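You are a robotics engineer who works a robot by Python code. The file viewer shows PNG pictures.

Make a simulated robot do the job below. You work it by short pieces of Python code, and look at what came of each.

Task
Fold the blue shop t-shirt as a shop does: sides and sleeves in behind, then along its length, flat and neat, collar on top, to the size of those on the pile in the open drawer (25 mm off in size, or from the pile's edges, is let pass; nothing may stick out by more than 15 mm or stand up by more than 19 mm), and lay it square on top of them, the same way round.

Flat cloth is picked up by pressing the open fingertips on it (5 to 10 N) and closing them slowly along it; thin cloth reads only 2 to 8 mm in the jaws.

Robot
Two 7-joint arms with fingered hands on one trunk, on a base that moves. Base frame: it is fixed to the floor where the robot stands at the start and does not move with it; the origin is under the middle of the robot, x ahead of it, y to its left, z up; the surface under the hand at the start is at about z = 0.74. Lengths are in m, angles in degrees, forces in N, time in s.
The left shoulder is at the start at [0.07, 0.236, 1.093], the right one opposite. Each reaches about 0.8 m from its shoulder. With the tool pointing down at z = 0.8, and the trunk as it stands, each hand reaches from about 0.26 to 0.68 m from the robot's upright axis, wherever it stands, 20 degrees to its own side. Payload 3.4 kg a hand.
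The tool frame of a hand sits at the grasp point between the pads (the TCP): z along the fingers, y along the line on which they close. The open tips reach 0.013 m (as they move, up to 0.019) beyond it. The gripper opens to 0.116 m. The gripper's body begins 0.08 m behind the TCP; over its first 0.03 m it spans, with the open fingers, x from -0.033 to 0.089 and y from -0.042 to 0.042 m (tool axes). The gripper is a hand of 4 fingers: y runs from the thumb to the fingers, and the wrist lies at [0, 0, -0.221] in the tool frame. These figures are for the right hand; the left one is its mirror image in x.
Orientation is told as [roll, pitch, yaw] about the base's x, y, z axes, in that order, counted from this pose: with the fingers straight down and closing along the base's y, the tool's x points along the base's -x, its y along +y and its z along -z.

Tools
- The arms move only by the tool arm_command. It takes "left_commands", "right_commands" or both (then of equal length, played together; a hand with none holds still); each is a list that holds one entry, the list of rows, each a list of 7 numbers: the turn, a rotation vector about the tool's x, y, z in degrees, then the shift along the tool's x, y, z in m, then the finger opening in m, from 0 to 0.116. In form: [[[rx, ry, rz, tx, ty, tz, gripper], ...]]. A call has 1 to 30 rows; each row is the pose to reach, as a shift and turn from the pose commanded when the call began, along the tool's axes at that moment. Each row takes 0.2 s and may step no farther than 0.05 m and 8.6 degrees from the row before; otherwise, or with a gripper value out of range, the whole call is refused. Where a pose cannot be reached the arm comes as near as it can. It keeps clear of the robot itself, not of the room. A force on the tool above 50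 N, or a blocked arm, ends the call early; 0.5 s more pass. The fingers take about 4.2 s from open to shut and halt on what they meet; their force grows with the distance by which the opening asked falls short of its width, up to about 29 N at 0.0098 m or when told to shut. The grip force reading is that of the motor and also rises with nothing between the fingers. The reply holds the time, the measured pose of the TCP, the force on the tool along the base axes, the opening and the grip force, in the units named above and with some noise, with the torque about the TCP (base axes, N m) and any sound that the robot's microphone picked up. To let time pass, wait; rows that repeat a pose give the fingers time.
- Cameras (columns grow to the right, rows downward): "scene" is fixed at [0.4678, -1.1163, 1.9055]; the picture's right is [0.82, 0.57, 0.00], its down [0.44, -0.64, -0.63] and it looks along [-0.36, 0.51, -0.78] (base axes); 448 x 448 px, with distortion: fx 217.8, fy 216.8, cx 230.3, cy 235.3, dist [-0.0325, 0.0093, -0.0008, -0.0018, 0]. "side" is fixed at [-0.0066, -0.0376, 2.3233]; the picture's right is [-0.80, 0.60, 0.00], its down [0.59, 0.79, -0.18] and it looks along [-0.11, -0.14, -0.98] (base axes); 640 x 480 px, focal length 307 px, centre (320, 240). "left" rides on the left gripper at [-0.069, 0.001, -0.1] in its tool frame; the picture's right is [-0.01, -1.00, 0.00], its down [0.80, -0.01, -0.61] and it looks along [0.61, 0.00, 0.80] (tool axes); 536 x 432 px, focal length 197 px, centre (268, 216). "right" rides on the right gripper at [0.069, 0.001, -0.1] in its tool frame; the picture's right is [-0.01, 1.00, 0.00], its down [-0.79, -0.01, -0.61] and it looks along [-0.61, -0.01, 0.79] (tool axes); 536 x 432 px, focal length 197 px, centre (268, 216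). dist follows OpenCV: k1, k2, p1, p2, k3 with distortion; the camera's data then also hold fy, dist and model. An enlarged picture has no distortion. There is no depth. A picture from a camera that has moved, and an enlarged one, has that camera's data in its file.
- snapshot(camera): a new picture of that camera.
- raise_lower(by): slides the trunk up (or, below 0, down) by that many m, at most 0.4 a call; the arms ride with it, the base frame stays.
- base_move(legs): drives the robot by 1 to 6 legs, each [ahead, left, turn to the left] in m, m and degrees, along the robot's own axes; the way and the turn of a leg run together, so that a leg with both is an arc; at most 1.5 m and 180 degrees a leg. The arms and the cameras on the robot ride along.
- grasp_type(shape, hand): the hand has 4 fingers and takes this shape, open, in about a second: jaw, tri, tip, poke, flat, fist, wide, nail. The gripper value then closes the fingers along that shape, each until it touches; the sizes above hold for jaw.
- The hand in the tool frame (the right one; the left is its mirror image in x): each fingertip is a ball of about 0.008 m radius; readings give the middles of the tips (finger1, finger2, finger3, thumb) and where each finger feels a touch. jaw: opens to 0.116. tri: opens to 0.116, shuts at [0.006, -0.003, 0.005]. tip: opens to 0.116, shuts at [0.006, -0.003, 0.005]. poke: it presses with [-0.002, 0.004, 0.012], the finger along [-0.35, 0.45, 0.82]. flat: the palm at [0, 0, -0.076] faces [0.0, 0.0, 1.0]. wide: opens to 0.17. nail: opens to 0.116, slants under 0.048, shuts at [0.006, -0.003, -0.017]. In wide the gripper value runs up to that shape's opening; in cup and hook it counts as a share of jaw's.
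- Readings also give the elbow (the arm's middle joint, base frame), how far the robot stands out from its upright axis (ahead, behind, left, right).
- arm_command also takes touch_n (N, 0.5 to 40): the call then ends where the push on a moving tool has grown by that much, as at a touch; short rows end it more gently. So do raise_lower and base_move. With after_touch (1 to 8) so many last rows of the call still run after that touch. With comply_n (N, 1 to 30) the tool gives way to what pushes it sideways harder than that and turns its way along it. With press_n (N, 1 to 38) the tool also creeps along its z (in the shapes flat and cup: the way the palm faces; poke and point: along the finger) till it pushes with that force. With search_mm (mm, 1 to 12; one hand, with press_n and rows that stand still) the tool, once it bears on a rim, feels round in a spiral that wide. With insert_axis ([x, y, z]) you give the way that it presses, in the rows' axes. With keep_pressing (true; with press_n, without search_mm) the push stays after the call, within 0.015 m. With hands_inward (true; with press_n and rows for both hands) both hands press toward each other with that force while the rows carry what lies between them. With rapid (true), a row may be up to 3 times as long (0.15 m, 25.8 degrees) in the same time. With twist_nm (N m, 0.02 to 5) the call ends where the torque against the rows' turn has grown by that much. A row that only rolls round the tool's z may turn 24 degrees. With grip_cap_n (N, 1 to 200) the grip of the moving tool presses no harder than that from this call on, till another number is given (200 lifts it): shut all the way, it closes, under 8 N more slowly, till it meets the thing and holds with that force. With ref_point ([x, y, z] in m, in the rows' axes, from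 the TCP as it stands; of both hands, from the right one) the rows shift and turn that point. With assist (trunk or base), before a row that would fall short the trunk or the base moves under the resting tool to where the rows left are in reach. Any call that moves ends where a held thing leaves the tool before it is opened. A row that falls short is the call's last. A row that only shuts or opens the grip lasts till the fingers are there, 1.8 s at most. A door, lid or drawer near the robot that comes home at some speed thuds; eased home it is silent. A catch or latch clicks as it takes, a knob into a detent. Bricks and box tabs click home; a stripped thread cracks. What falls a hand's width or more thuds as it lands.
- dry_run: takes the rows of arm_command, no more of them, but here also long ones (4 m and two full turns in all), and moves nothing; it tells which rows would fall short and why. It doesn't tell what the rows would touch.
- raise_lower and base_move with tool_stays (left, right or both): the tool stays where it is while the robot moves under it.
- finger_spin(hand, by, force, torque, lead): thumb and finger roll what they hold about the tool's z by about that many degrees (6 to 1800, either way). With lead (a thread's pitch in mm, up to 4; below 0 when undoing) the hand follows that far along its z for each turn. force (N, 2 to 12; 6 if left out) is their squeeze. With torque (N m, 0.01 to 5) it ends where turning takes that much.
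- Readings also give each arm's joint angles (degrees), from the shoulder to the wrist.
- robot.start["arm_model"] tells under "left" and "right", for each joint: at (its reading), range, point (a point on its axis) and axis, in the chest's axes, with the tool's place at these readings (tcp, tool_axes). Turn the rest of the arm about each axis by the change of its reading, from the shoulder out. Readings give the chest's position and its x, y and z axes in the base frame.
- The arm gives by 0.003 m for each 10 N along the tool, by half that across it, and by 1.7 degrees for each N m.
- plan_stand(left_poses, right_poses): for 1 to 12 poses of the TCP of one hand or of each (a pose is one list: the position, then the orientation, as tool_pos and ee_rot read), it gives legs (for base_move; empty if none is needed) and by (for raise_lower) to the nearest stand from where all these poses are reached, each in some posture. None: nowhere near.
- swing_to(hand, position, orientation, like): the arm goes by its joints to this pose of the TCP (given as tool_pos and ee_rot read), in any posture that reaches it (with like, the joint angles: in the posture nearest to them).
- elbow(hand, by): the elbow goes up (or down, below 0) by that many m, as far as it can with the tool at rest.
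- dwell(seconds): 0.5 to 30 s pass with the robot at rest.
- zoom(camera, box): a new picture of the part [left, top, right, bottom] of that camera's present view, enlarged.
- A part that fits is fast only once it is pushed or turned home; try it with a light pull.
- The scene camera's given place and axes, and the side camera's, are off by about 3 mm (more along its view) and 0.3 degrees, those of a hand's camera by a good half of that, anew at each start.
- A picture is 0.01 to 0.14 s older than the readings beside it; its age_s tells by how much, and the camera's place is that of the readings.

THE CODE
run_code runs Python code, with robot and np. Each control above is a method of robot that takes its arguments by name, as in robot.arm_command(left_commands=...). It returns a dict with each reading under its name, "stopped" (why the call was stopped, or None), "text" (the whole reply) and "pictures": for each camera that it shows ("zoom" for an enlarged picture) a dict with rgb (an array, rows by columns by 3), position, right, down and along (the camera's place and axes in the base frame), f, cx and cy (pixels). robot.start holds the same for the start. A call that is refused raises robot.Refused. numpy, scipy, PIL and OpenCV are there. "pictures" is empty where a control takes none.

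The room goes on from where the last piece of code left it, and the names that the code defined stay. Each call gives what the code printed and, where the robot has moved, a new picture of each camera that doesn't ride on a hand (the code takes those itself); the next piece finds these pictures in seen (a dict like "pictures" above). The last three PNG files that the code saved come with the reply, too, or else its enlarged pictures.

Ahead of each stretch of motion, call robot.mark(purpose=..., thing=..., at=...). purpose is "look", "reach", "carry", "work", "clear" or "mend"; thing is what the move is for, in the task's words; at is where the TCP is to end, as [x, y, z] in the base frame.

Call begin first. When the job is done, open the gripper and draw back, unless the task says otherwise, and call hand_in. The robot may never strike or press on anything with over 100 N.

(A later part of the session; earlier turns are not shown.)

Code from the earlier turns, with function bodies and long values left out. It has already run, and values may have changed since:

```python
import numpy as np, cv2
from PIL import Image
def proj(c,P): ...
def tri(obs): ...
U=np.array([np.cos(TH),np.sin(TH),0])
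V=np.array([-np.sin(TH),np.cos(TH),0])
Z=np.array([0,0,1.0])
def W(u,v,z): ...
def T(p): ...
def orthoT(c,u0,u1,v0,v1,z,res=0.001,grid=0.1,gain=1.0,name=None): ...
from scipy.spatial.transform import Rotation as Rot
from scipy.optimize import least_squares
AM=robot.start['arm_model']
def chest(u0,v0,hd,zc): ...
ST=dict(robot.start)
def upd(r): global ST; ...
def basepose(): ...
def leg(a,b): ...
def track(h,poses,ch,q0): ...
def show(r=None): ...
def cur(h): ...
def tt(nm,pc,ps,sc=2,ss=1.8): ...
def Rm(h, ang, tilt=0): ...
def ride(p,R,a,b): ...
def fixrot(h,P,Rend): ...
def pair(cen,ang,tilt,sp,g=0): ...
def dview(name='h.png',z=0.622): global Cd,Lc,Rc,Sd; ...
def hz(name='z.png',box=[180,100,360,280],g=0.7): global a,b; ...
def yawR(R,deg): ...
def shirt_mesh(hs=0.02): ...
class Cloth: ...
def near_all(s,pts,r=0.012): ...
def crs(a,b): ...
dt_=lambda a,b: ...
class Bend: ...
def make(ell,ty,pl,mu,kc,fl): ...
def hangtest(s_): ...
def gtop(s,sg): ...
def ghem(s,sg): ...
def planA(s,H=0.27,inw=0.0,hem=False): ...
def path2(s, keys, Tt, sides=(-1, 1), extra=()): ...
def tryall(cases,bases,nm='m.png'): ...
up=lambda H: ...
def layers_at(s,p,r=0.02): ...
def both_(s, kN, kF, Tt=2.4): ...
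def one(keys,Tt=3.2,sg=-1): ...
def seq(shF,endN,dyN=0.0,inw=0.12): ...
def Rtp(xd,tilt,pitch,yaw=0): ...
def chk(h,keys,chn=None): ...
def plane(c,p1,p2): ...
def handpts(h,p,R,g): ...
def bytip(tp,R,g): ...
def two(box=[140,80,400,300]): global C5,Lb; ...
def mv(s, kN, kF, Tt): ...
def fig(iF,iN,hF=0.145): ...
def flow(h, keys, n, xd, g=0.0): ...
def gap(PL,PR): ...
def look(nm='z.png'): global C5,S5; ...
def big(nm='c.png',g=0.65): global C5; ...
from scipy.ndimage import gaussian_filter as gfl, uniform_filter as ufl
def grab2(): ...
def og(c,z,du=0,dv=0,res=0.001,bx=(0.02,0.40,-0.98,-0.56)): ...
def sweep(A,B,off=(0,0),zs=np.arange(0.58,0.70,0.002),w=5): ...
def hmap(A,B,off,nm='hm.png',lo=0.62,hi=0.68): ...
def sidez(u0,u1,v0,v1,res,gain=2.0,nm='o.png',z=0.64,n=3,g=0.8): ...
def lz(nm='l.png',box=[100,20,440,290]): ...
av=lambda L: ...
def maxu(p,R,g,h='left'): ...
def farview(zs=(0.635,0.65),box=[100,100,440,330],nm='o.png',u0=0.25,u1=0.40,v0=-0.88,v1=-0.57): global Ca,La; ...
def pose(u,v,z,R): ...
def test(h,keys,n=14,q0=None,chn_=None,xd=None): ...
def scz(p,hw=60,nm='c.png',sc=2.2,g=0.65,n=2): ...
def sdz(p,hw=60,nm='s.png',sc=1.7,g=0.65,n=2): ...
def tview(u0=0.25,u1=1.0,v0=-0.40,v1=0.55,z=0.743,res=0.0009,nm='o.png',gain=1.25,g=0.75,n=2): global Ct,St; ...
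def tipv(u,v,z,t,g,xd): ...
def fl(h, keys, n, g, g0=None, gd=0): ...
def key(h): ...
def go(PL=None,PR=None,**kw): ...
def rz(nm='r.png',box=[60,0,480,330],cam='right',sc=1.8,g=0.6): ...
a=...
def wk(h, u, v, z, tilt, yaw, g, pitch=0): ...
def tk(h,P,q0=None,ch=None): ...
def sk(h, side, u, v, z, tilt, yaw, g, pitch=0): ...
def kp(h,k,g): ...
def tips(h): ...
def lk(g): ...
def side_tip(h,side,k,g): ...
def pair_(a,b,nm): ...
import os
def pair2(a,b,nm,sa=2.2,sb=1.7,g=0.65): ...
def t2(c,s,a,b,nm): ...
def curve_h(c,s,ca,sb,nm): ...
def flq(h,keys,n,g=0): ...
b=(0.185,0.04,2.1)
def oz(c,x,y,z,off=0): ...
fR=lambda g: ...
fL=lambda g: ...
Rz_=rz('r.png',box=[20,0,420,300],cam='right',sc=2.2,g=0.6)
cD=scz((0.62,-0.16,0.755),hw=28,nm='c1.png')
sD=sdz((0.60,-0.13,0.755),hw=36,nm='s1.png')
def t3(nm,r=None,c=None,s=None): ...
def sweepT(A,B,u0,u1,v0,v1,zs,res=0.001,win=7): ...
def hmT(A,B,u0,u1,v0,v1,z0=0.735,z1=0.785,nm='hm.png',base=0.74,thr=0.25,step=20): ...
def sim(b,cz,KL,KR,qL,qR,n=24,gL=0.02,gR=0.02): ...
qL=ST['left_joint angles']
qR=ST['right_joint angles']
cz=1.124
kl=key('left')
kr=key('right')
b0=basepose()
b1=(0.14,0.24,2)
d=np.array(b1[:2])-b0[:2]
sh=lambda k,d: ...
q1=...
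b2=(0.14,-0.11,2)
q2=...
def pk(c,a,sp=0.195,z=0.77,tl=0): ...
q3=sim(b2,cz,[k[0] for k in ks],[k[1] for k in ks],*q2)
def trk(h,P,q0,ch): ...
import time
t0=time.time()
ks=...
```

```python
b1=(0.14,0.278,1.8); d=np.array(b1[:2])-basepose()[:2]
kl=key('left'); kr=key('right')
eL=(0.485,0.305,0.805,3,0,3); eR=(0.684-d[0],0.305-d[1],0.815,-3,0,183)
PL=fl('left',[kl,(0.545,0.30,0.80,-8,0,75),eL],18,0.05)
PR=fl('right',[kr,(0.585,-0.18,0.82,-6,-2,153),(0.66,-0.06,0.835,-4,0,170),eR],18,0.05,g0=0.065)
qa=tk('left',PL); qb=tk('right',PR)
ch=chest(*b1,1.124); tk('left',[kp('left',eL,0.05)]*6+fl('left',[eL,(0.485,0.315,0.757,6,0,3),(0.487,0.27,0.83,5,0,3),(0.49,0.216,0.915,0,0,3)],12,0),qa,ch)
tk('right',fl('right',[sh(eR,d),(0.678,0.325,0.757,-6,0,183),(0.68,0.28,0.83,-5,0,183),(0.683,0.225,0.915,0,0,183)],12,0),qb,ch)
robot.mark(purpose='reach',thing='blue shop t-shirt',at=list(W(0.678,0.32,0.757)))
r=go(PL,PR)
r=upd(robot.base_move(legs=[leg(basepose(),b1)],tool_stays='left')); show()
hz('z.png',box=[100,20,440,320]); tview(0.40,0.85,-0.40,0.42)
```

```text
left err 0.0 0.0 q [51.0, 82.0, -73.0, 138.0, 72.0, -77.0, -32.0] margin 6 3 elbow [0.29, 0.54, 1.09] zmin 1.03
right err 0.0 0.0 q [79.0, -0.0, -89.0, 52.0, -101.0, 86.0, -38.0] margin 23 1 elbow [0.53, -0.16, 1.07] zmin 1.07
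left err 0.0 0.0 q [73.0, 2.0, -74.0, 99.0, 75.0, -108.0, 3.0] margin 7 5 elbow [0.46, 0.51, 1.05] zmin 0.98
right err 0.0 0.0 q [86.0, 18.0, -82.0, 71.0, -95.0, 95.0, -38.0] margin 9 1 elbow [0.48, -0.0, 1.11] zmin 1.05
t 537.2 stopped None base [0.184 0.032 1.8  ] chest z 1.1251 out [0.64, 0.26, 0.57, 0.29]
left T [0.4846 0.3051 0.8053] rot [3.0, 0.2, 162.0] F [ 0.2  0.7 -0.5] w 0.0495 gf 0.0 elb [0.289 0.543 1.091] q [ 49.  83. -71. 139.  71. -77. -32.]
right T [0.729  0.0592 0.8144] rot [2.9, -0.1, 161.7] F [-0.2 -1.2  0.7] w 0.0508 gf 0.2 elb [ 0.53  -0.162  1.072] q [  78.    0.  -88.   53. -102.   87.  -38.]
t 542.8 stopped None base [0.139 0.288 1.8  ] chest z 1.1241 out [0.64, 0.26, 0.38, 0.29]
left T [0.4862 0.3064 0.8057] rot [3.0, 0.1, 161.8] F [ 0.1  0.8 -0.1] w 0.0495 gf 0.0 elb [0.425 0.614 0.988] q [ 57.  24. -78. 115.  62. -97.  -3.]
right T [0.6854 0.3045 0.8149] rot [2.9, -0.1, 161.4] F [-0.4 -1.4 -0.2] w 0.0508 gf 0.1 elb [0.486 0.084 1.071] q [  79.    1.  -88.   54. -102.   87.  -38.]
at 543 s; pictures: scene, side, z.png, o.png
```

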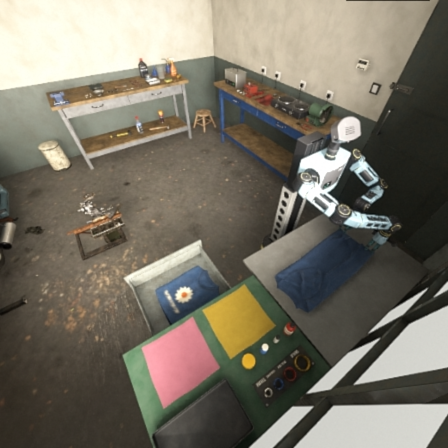

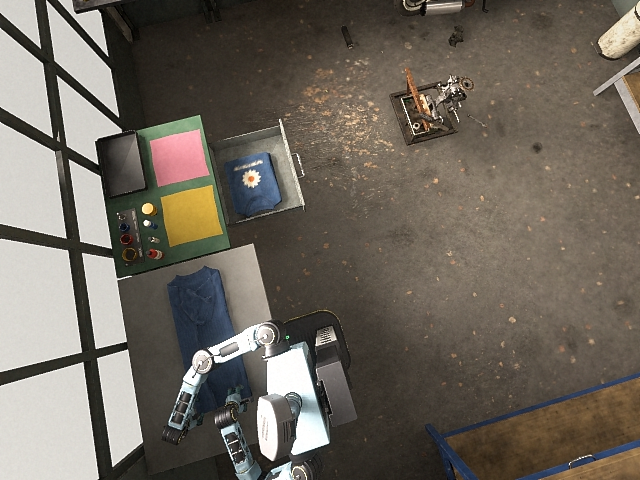

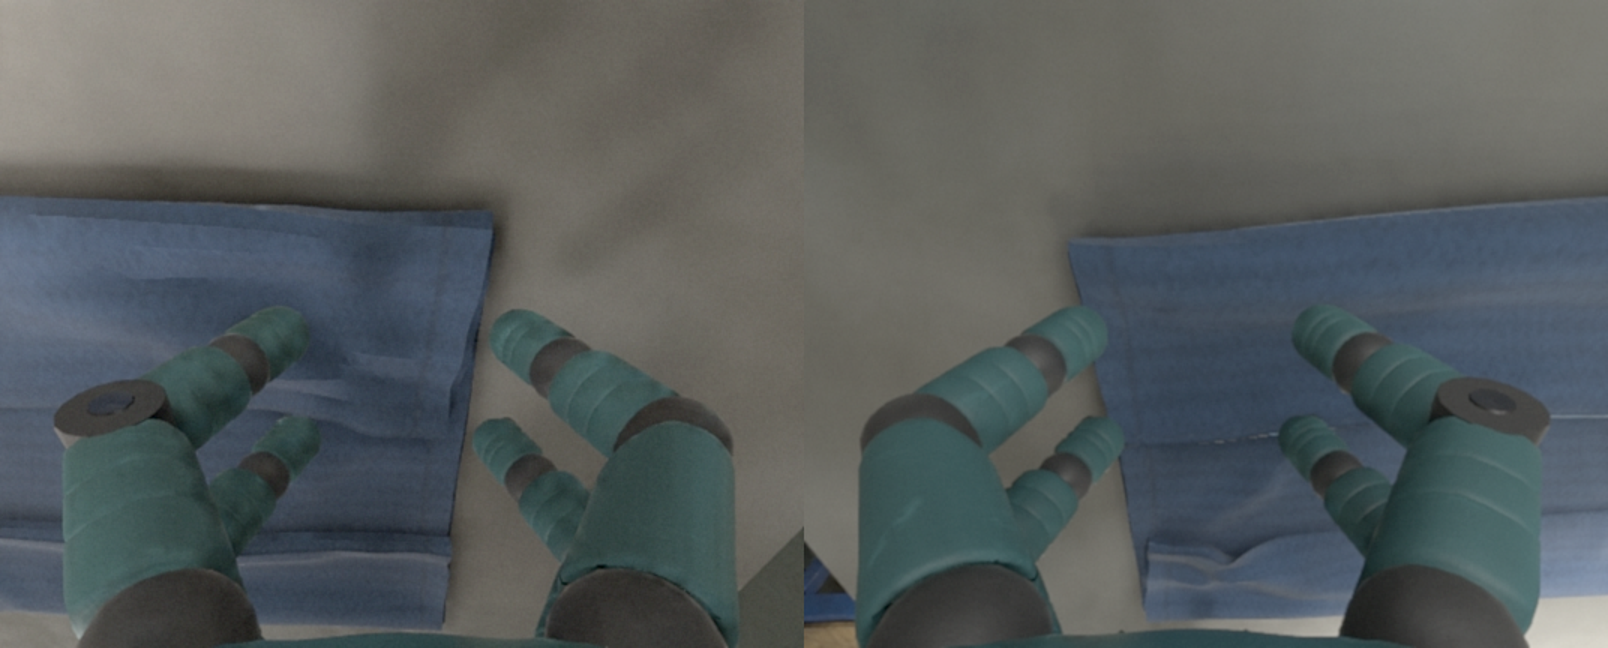

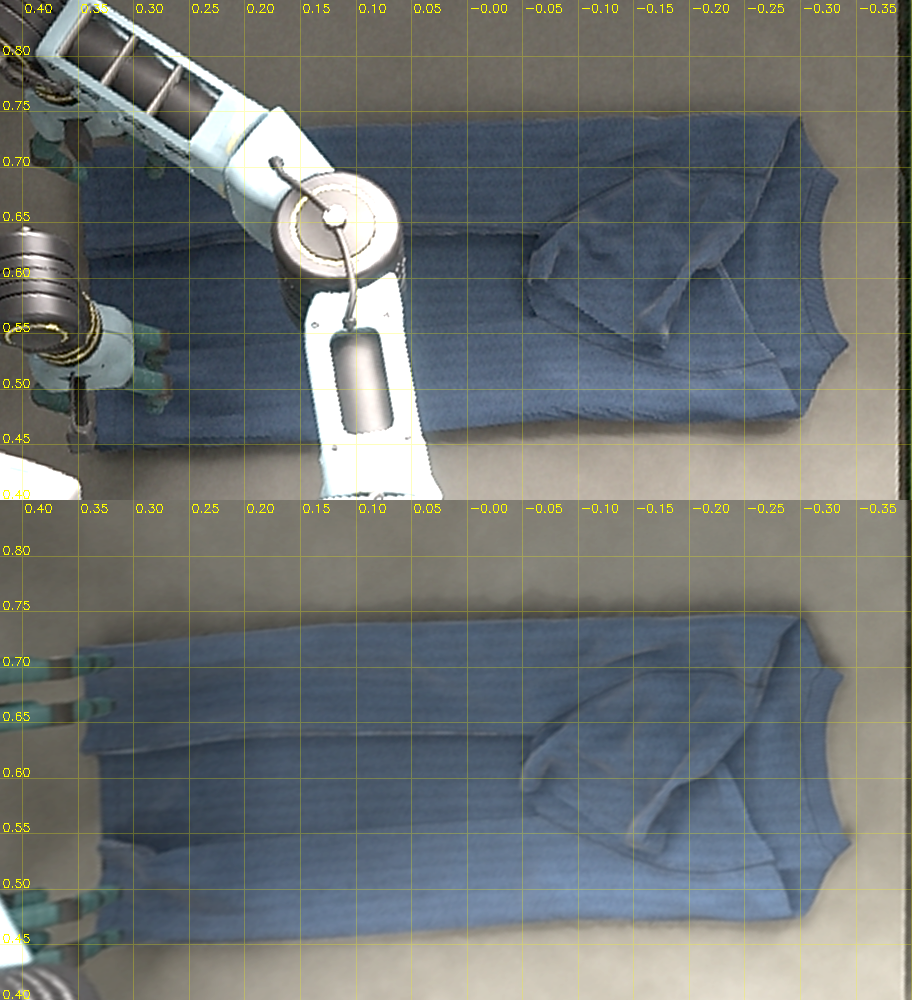

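```python
A0,B0=a,b
cD=scz((0.61,-0.17,0.755),hw=30,nm='c1.png',n=4); sD=sdz((0.61,-0.17,0.755),hw=44,nm='s1.png',n=4)
H,q=hmT(sD,cD,0.45,0.78,-0.36,0.02,z0=0.73,z1=0.78,base=0.735,thr=0.12,step=16)
```

```text
at 543 s; pictures: c1.png, s1.png, hm.png
```

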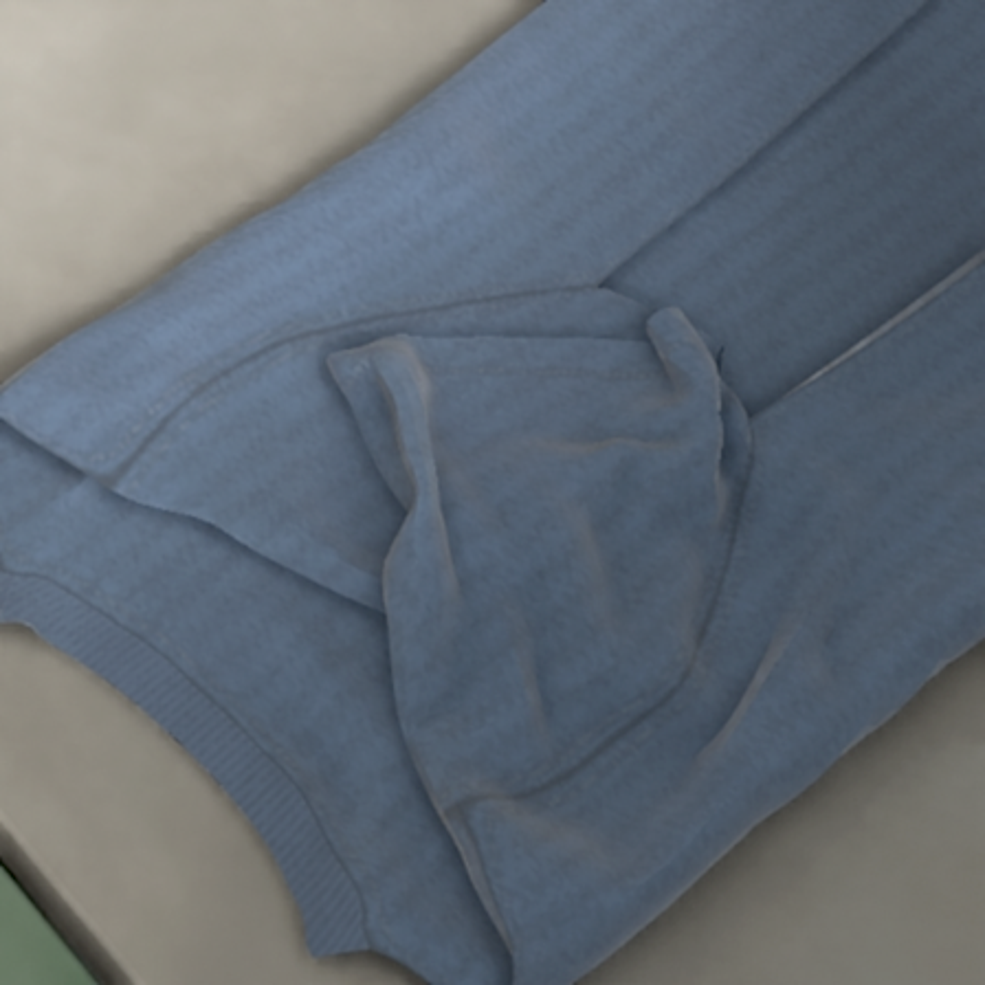

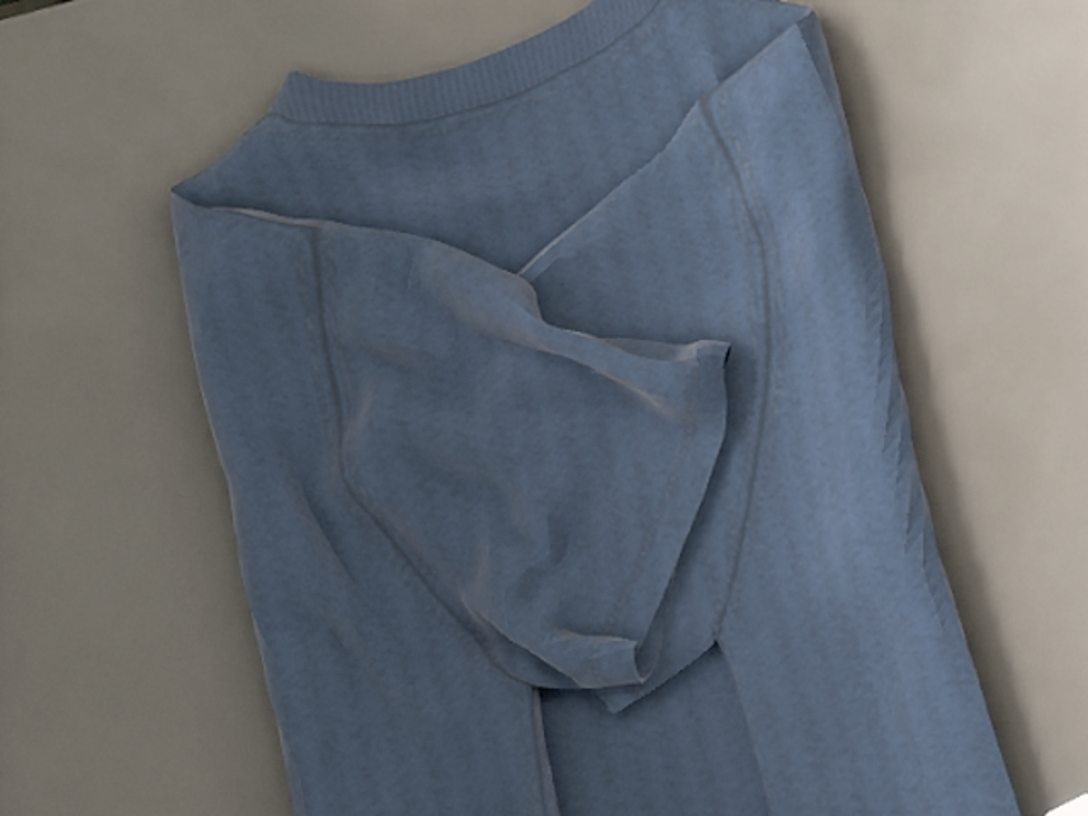

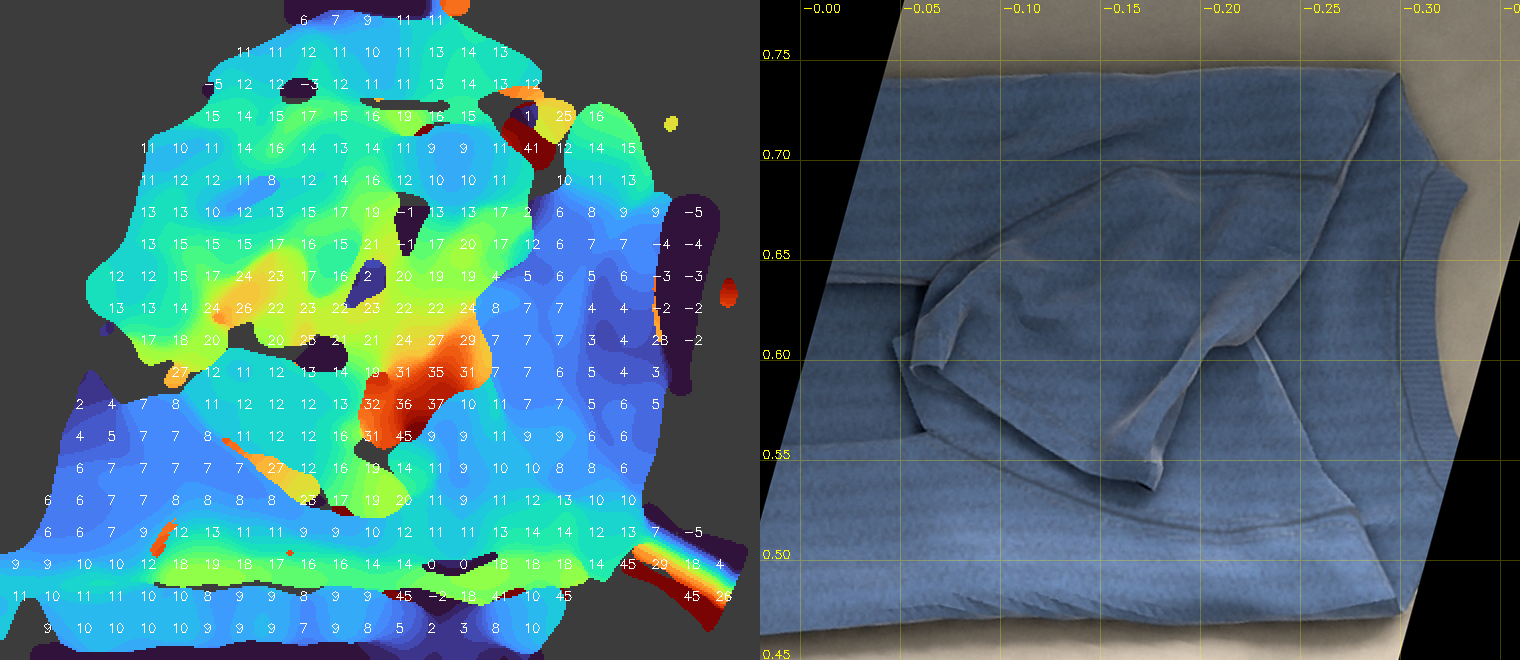

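```python
kr=key('right'); k1=(0.578,-0.183,0.770,0,0,146)
PR=fl('right',[kr,(0.66,0.15,0.835,0,0,172),(0.595,-0.13,0.825,0,0,151),(0.579,-0.181,0.80,0,0,146),k1],24,0.04,g0=0.05); tk('right',PR)
robot.mark(purpose='mend',thing='blue shop t-shirt',at=list(W(*k1[:3])))
r=go(None,PR)
Rz_=rz('r.png',box=[120,40,420,280],cam='right',sc=2.0,g=0.6)
```

```text
right err 0.0378 115.9 q [63.0, 43.0, -147.0, 2.0, -164.0, -106.0, -172.0] margin 0 3 elbow [0.4, -0.12, 1.01] zmin 1.01
Traceback (most recent call last):
  File "code226", line 4, in <module>
    r=go(None,PR)
  File "code176", line 15, in go
    assert tx.startswith('every row'),tx[:400]
           ~~~~~~~~~~~~~^^^^^^^^^^^^^
AssertionError: right hand would fall short: row 6, 7 (row 6: joint 7 at its end (1 is at the shoulder); short by 0.007 m and 36.0 degrees; another posture of the arm reaches the last pose; with assist the robot looks for a place from which the rows are in reach)
right fingertips at the last pose, as now bent (base frame): [[0.456, -0.414, 0.766], [0.434, -0.383, 0.766], [0.488, -0.345, 0.766], [0.51, -0.377, 0.7
at 543 s; pictures: scene, side
```

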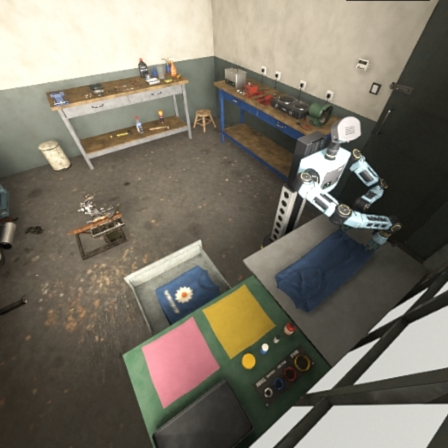

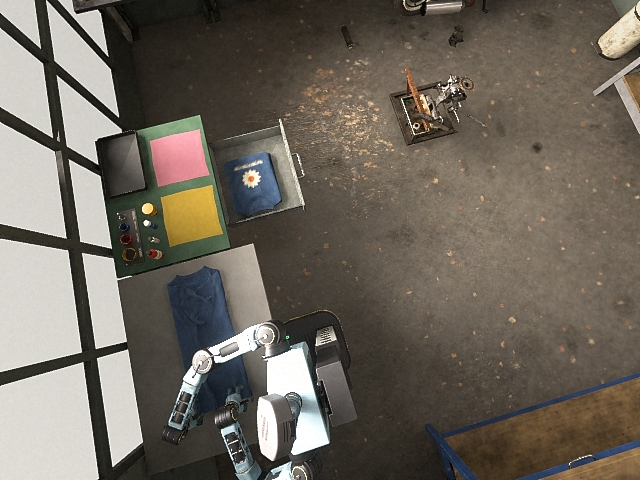

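```python
print(np.round(key('right'),3))
def key(h,yaw=None):
    p,R=cur(h); xd=1 if h=='left' else -1
    y0=(0 if h=='left' else 135) if yaw is None else yaw
    f=lambda a:Rot.from_matrix(Rtp(xd,*a).T@R).as_rotvec()
    best=min((least_squares(f,[0,0,y0+dy]) for dy in (0,-60,60)),key=lambda s:s.cost+1e-9*abs(s.x[:2]).sum())
    a=best.x.copy(); a[2]=(a[2]-y0+180)%360-180+y0
    return (*T(p),*a)
kr=key('right'); print(np.round(kr,3),np.round(key('left'),3))
PR=fl('right',[kr,(0.66,0.15,0.835,0,0,172),(0.595,-0.13,0.825,0,0,151),(0.579,-0.181,0.80,0,0,146),k1],24,0.04,g0=0.05); tk('right',PR)
r=go(None,PR)
Rz_=rz('r.png',box=[120,40,420,280],cam='right',sc=2.0,g=0.6)
```

```text
[   0.685    0.304    0.815   -2.9     -0.1   -177.3  ]
[  0.685   0.304   0.815  -2.9    -0.1   182.7  ] [ 0.486  0.306  0.806  3.    -0.1    3.1  ]
right err 0.0 0.0 q [67.0, 81.0, -88.0, 90.0, -94.0, 70.0, -45.0] margin 27 1 elbow [0.29, -0.21, 1.1] zmin 1.07
t 548.8 stopped None base [0.139 0.288 1.8  ] chest z 1.1241 out [0.51, 0.26, 0.38, 0.56]
left T [0.4863 0.305  0.8057] rot [3.0, 0.1, 161.8] F [-0.1  0.7 -0.1] w 0.0495 gf 0.0 elb [0.425 0.614 0.988] q [ 57.  24. -78. 115.  62. -97.  -3.]
right T [ 0.5777 -0.1822  0.7693] rot [-0.1, -0.2, 124.7] F [-0.5 -0.6  0.3] w 0.0393 gf 0.1 elb [ 0.291 -0.213  1.096] q [ 64.  81. -84.  91. -94.  70. -44.]
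at 549 s; pictures: scene, side, r.png
```

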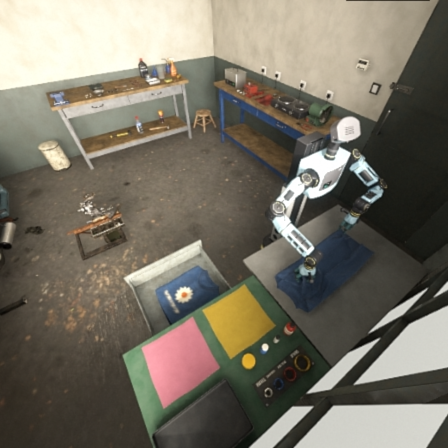

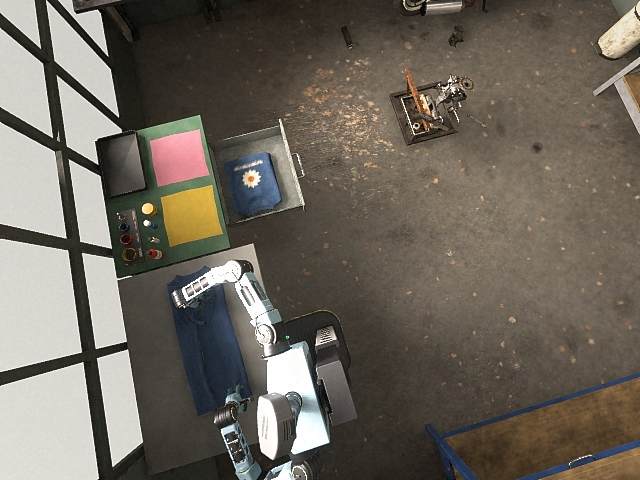

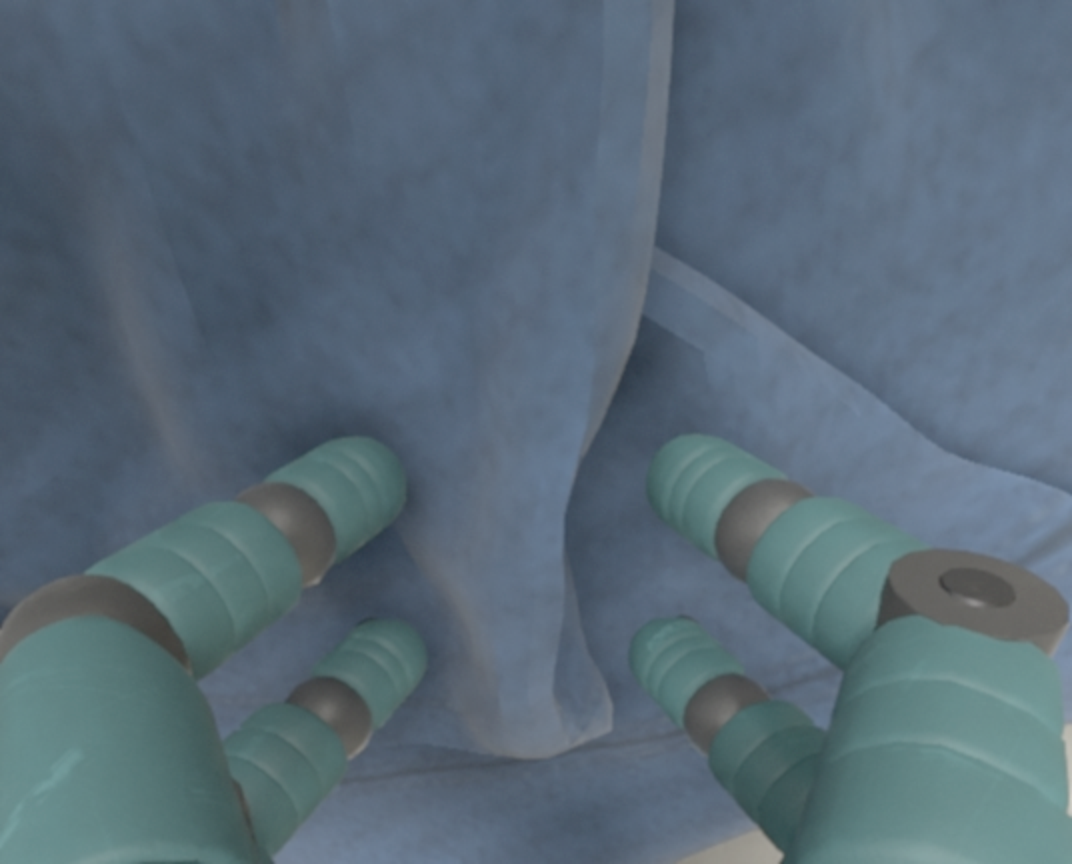

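```python
kr=key('right')
PR=[kp('right',kr,g) for g in (0.034,0.028,0.022,0.016,0.0)]
PR+=fl('right',[kr,(0.575,-0.186,0.79,-12,0,146),(0.570,-0.194,0.802,-32,0,146),(0.567,-0.199,0.802,-48,0,146)],14,0); tk('right',PR); print(handpts('right',*PR[-1]))
r=go(None,PR)
Rz_=rz('r.png',box=[120,40,420,280],cam='right',sc=2.0,g=0.6); cD=scz((0.60,-0.19,0.77),hw=24,nm='c1.png')
```

```text
right err 0.0 0.0 q [71.0, 56.0, -94.0, 77.0, -121.0, 110.0, -31.0] margin 5 5 elbow [0.39, -0.15, 1.06] zmin 1.06
{'tip+': [0.578, -0.217, 0.805], 'tip-': [0.584, -0.208, 0.793], 'tip+b': [0.546, -0.196, 0.805], 'tip-b': [0.552, -0.187, 0.793], 'kn+': [0.591, -0.212, 0.873], 'kn-': [0.629, -0.155, 0.798], 'kn+b': [0.546, -0.181, 0.873], 'kn-b': [0.584, -0.125, 0.798], 'cam': [0.683, -0.188, 0.869], 'box': [0.567, -0.1, 0.876], 'wrist': [0.659, -0.063, 0.95]}
t 553.9 stopped None base [0.139 0.288 1.8  ] chest z 1.1249 out [0.57, 0.26, 0.38, 0.52]
left T [0.4862 0.305  0.8057] rot [3.0, 0.1, 161.8] F [ 0.   0.8 -0.2] w 0.0495 gf 0.0 elb [0.425 0.614 0.989] q [ 57.  24. -78. 115.  62. -97.  -3.]
right T [ 0.567  -0.1987  0.8028] rot [48.0, 0.2, 124.6] F [ 0.1 -0.4 -1.7] w 0.0142 gf 29.2 elb [ 0.391 -0.156  1.068] q [  72.   56.  -95.   78. -120.  110.  -30.]
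at 554 s; pictures: scene, side, r.png, c1.png
```

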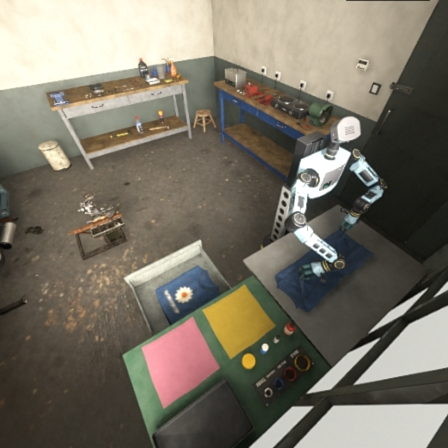

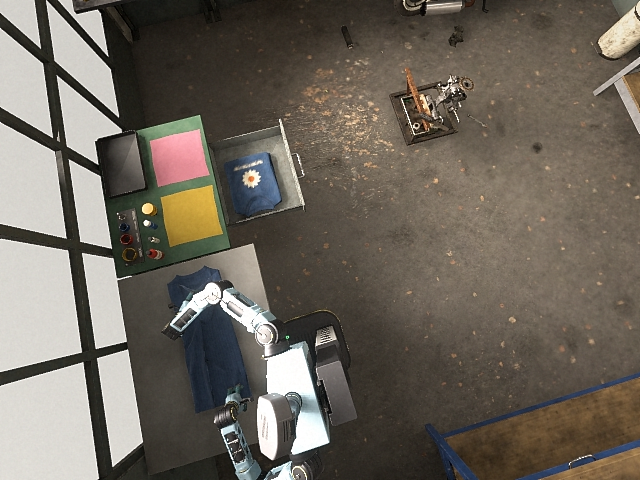

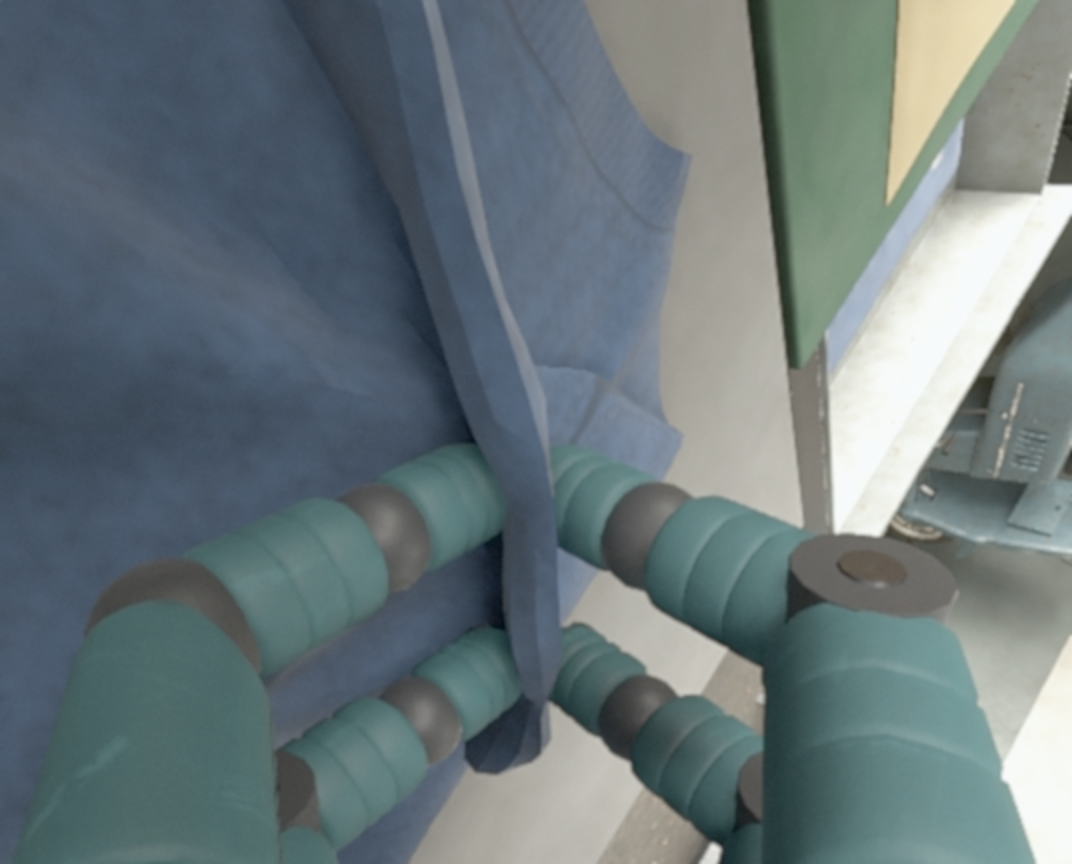

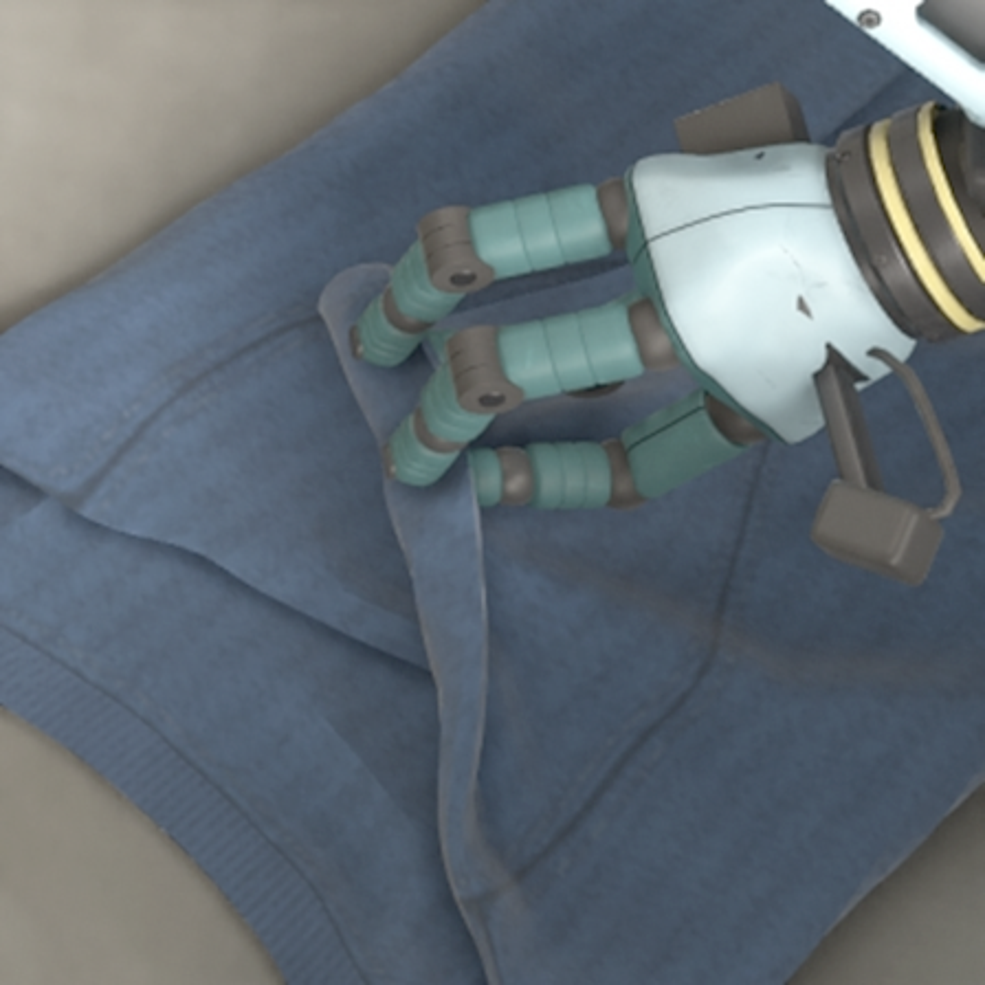

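```python
kr=key('right'); dn=np.array([-0.559,-0.829])
mv=lambda s,z,tl:(kr[0]+dn[0]*s,kr[1]+dn[1]*s,z,tl,0,146)
PR=[kp('right',mv(0.001*i,kr[2]+0.0005*i,-48),g) for i,g in enumerate((0.02,0.026,0.032,0.038,0.044,0.05))]
PR+=fl('right',[mv(0.005,kr[2]+0.0025,-48),mv(0.025,0.801,-42),mv(0.045,0.808,-30),mv(0.045,0.84,-12)],11,0.05); tk('right',PR)
r=go(None,PR)
Rz_=rz('r.png',box=[60,0,420,280],cam='right',sc=2.0,g=0.6); cD=scz((0.61,-0.17,0.755),hw=30,nm='c1.png'); sD=sdz((0.61,-0.17,0.755),hw=44,nm='s1.png')
```

```text
right err 0.0 0.0 q [75.0, 87.0, -86.0, 94.0, -100.0, 87.0, -45.0] margin 5 5 elbow [0.27, -0.22, 1.12] zmin 1.07
t 557.8 stopped None base [0.139 0.288 1.8  ] chest z 1.1249 out [0.48, 0.26, 0.38, 0.59]
left T [0.4862 0.305  0.8057] rot [3.0, 0.1, 161.8] F [ 0.   0.4 -0.2] w 0.0495 gf 0.1 elb [0.425 0.614 0.989] q [ 57.  24. -78. 115.  62. -97.  -3.]
right T [ 0.5427 -0.2362  0.8398] rot [12.0, 0.2, 125.0] F [ 0.4 -1.6  0.2] w 0.0495 gf 0.1 elb [ 0.267 -0.219  1.116] q [  74.   87.  -85.   95. -101.   87.  -45.]
at 558 s; pictures: scene, side, r.png, c1.png, s1.png
```

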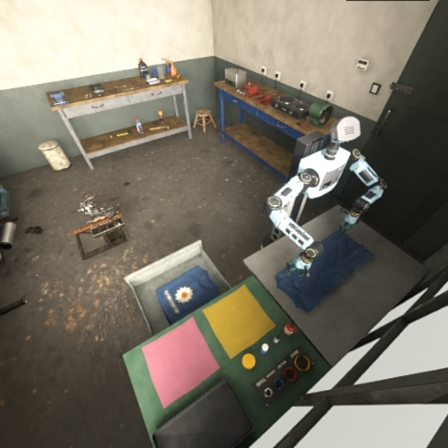

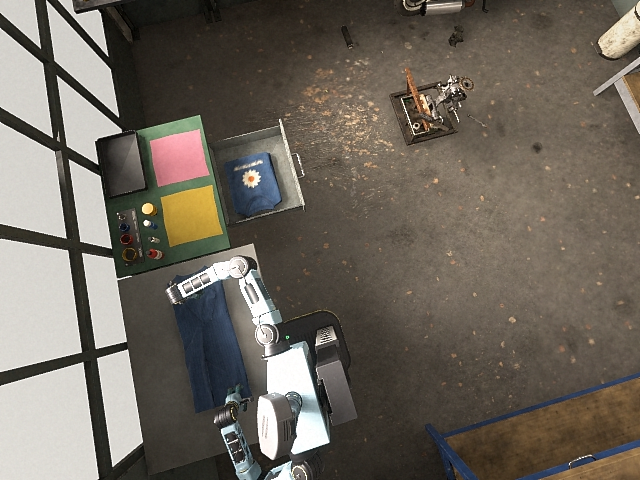

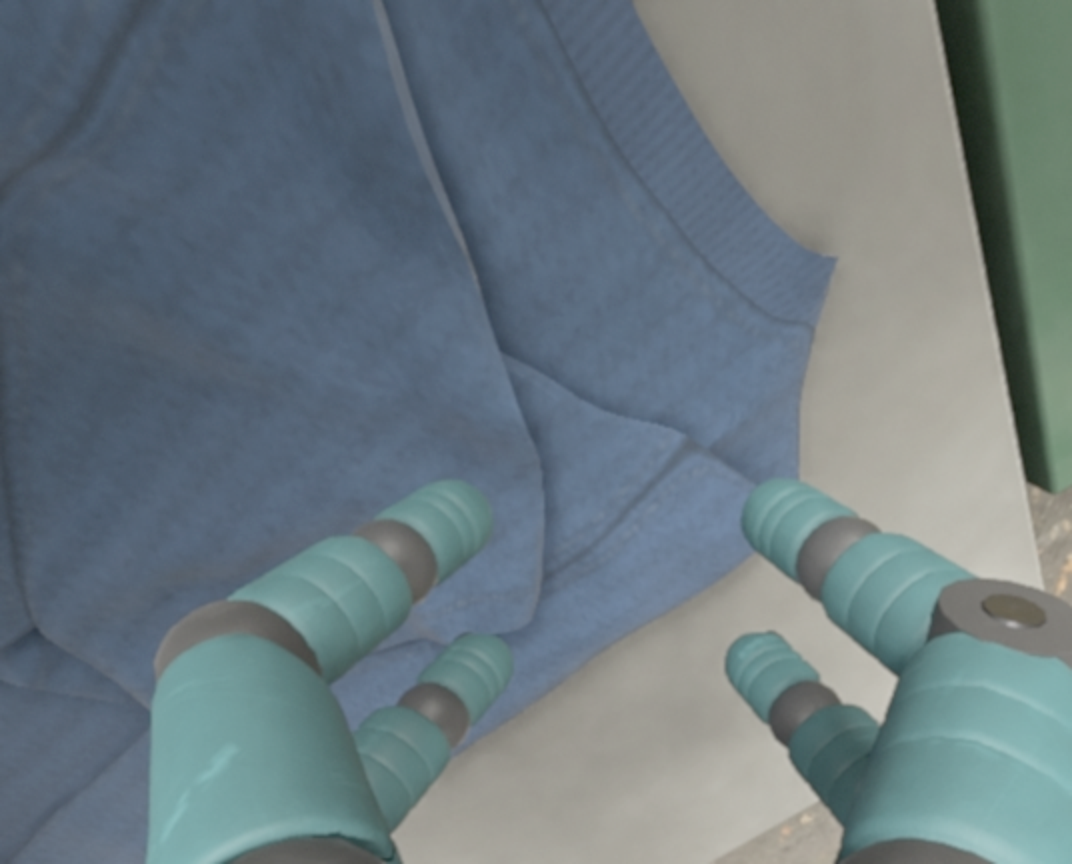

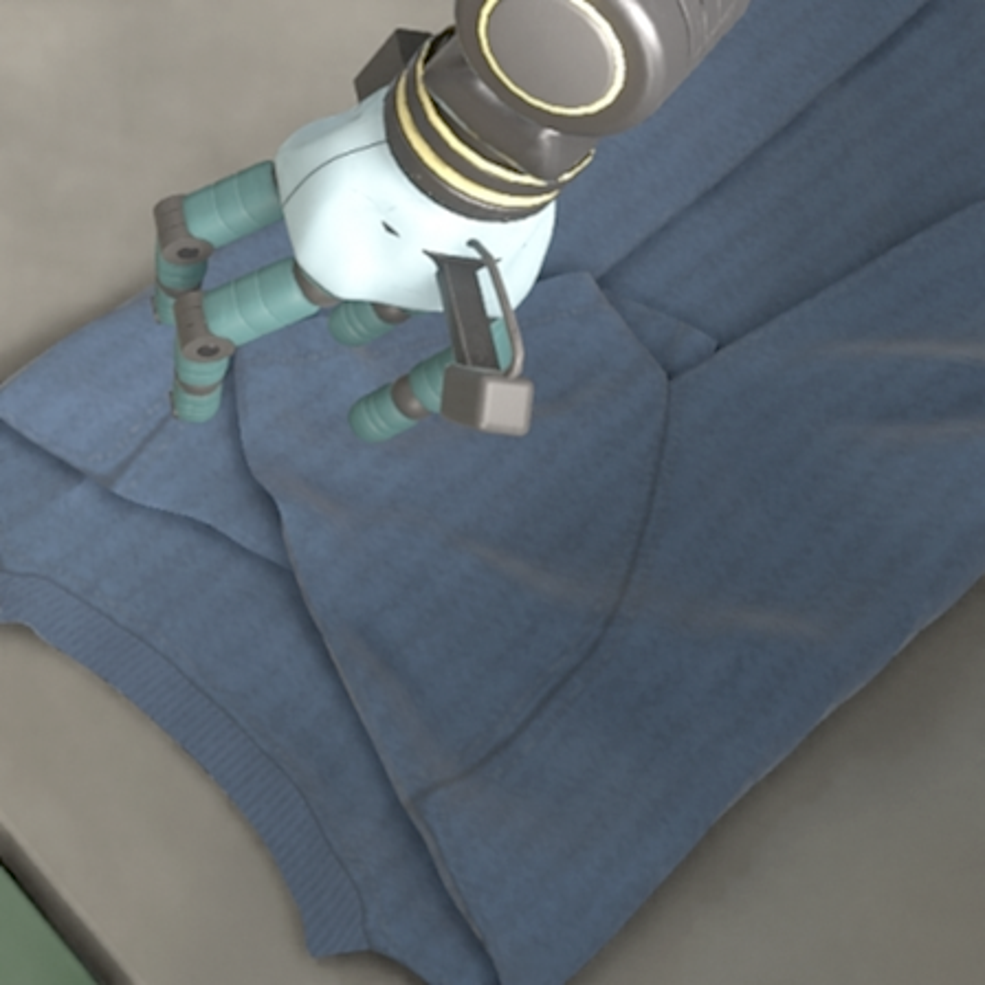

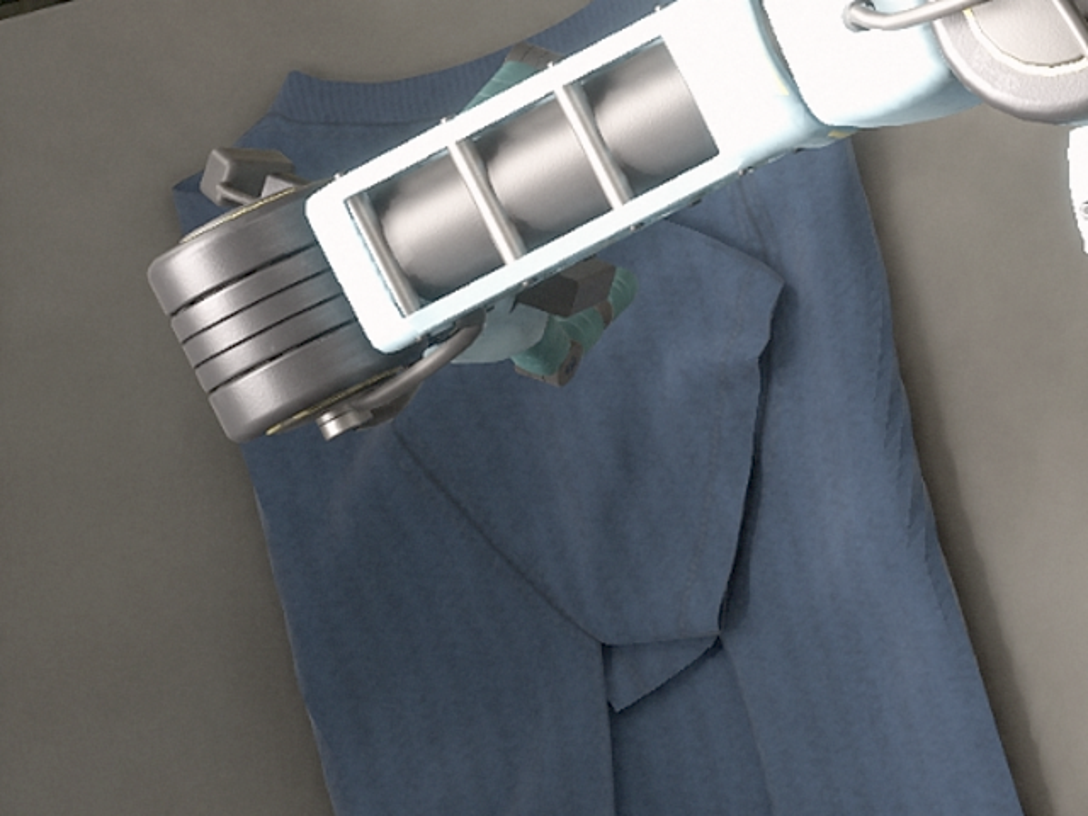

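```python
kr=key('right'); eR=(0.677,0.312,0.805,-4,0,183)
PR=fl('right',[kr,(0.60,-0.08,0.845,-6,0,158),(0.665,0.2,0.835,-4,0,178),eR],22,0.05); tk('right',PR)
robot.mark(purpose='reach',thing='blue shop t-shirt',at=list(W(0.677,0.32,0.757)))
r=go(None,PR)
hz('z.png',box=[100,20,440,320]); A0,B0=a,b; tview(0.40,0.85,-0.40,0.42)
cD=scz((0.61,-0.10,0.755),hw=36,nm='c1.png',n=4); sD=sdz((0.61,-0.10,0.755),hw=60,nm='s1.png',n=4); os.remove('c1.png'); os.remove('s1.png')
H,q=hmT(sD,cD,0.43,0.78,-0.36,0.12,z0=0.73,z1=0.78,base=0.735,thr=0.12,step=16)
hz('z.png',box=[100,20,440,320]); tview(0.40,0.85,-0.40,0.42)
```

```text
right err 0.0 0.0 q [77.0, -2.0, -88.0, 51.0, -104.0, 87.0, -38.0] margin 21 1 elbow [0.48, 0.1, 1.06] zmin 1.06
t 563.5 stopped None base [0.139 0.288 1.8  ] chest z 1.125 out [0.64, 0.26, 0.38, 0.29]
left T [0.4863 0.3062 0.8056] rot [3.0, 0.1, 161.8] F [-0.3  0.5  0. ] w 0.0495 gf 0.0 elb [0.425 0.614 0.989] q [ 57.  24. -78. 115.  62. -97.  -3.]
right T [0.6784 0.3117 0.8052] rot [3.8, -0.4, 161.4] F [-0.1 -0.5 -0.6] w 0.0495 gf 0.1 elb [0.483 0.093 1.067] q [  78.   -1.  -89.   52. -103.   87.  -37.]
at 563 s; pictures: scene, side, hm.png, z.png, o.png
```

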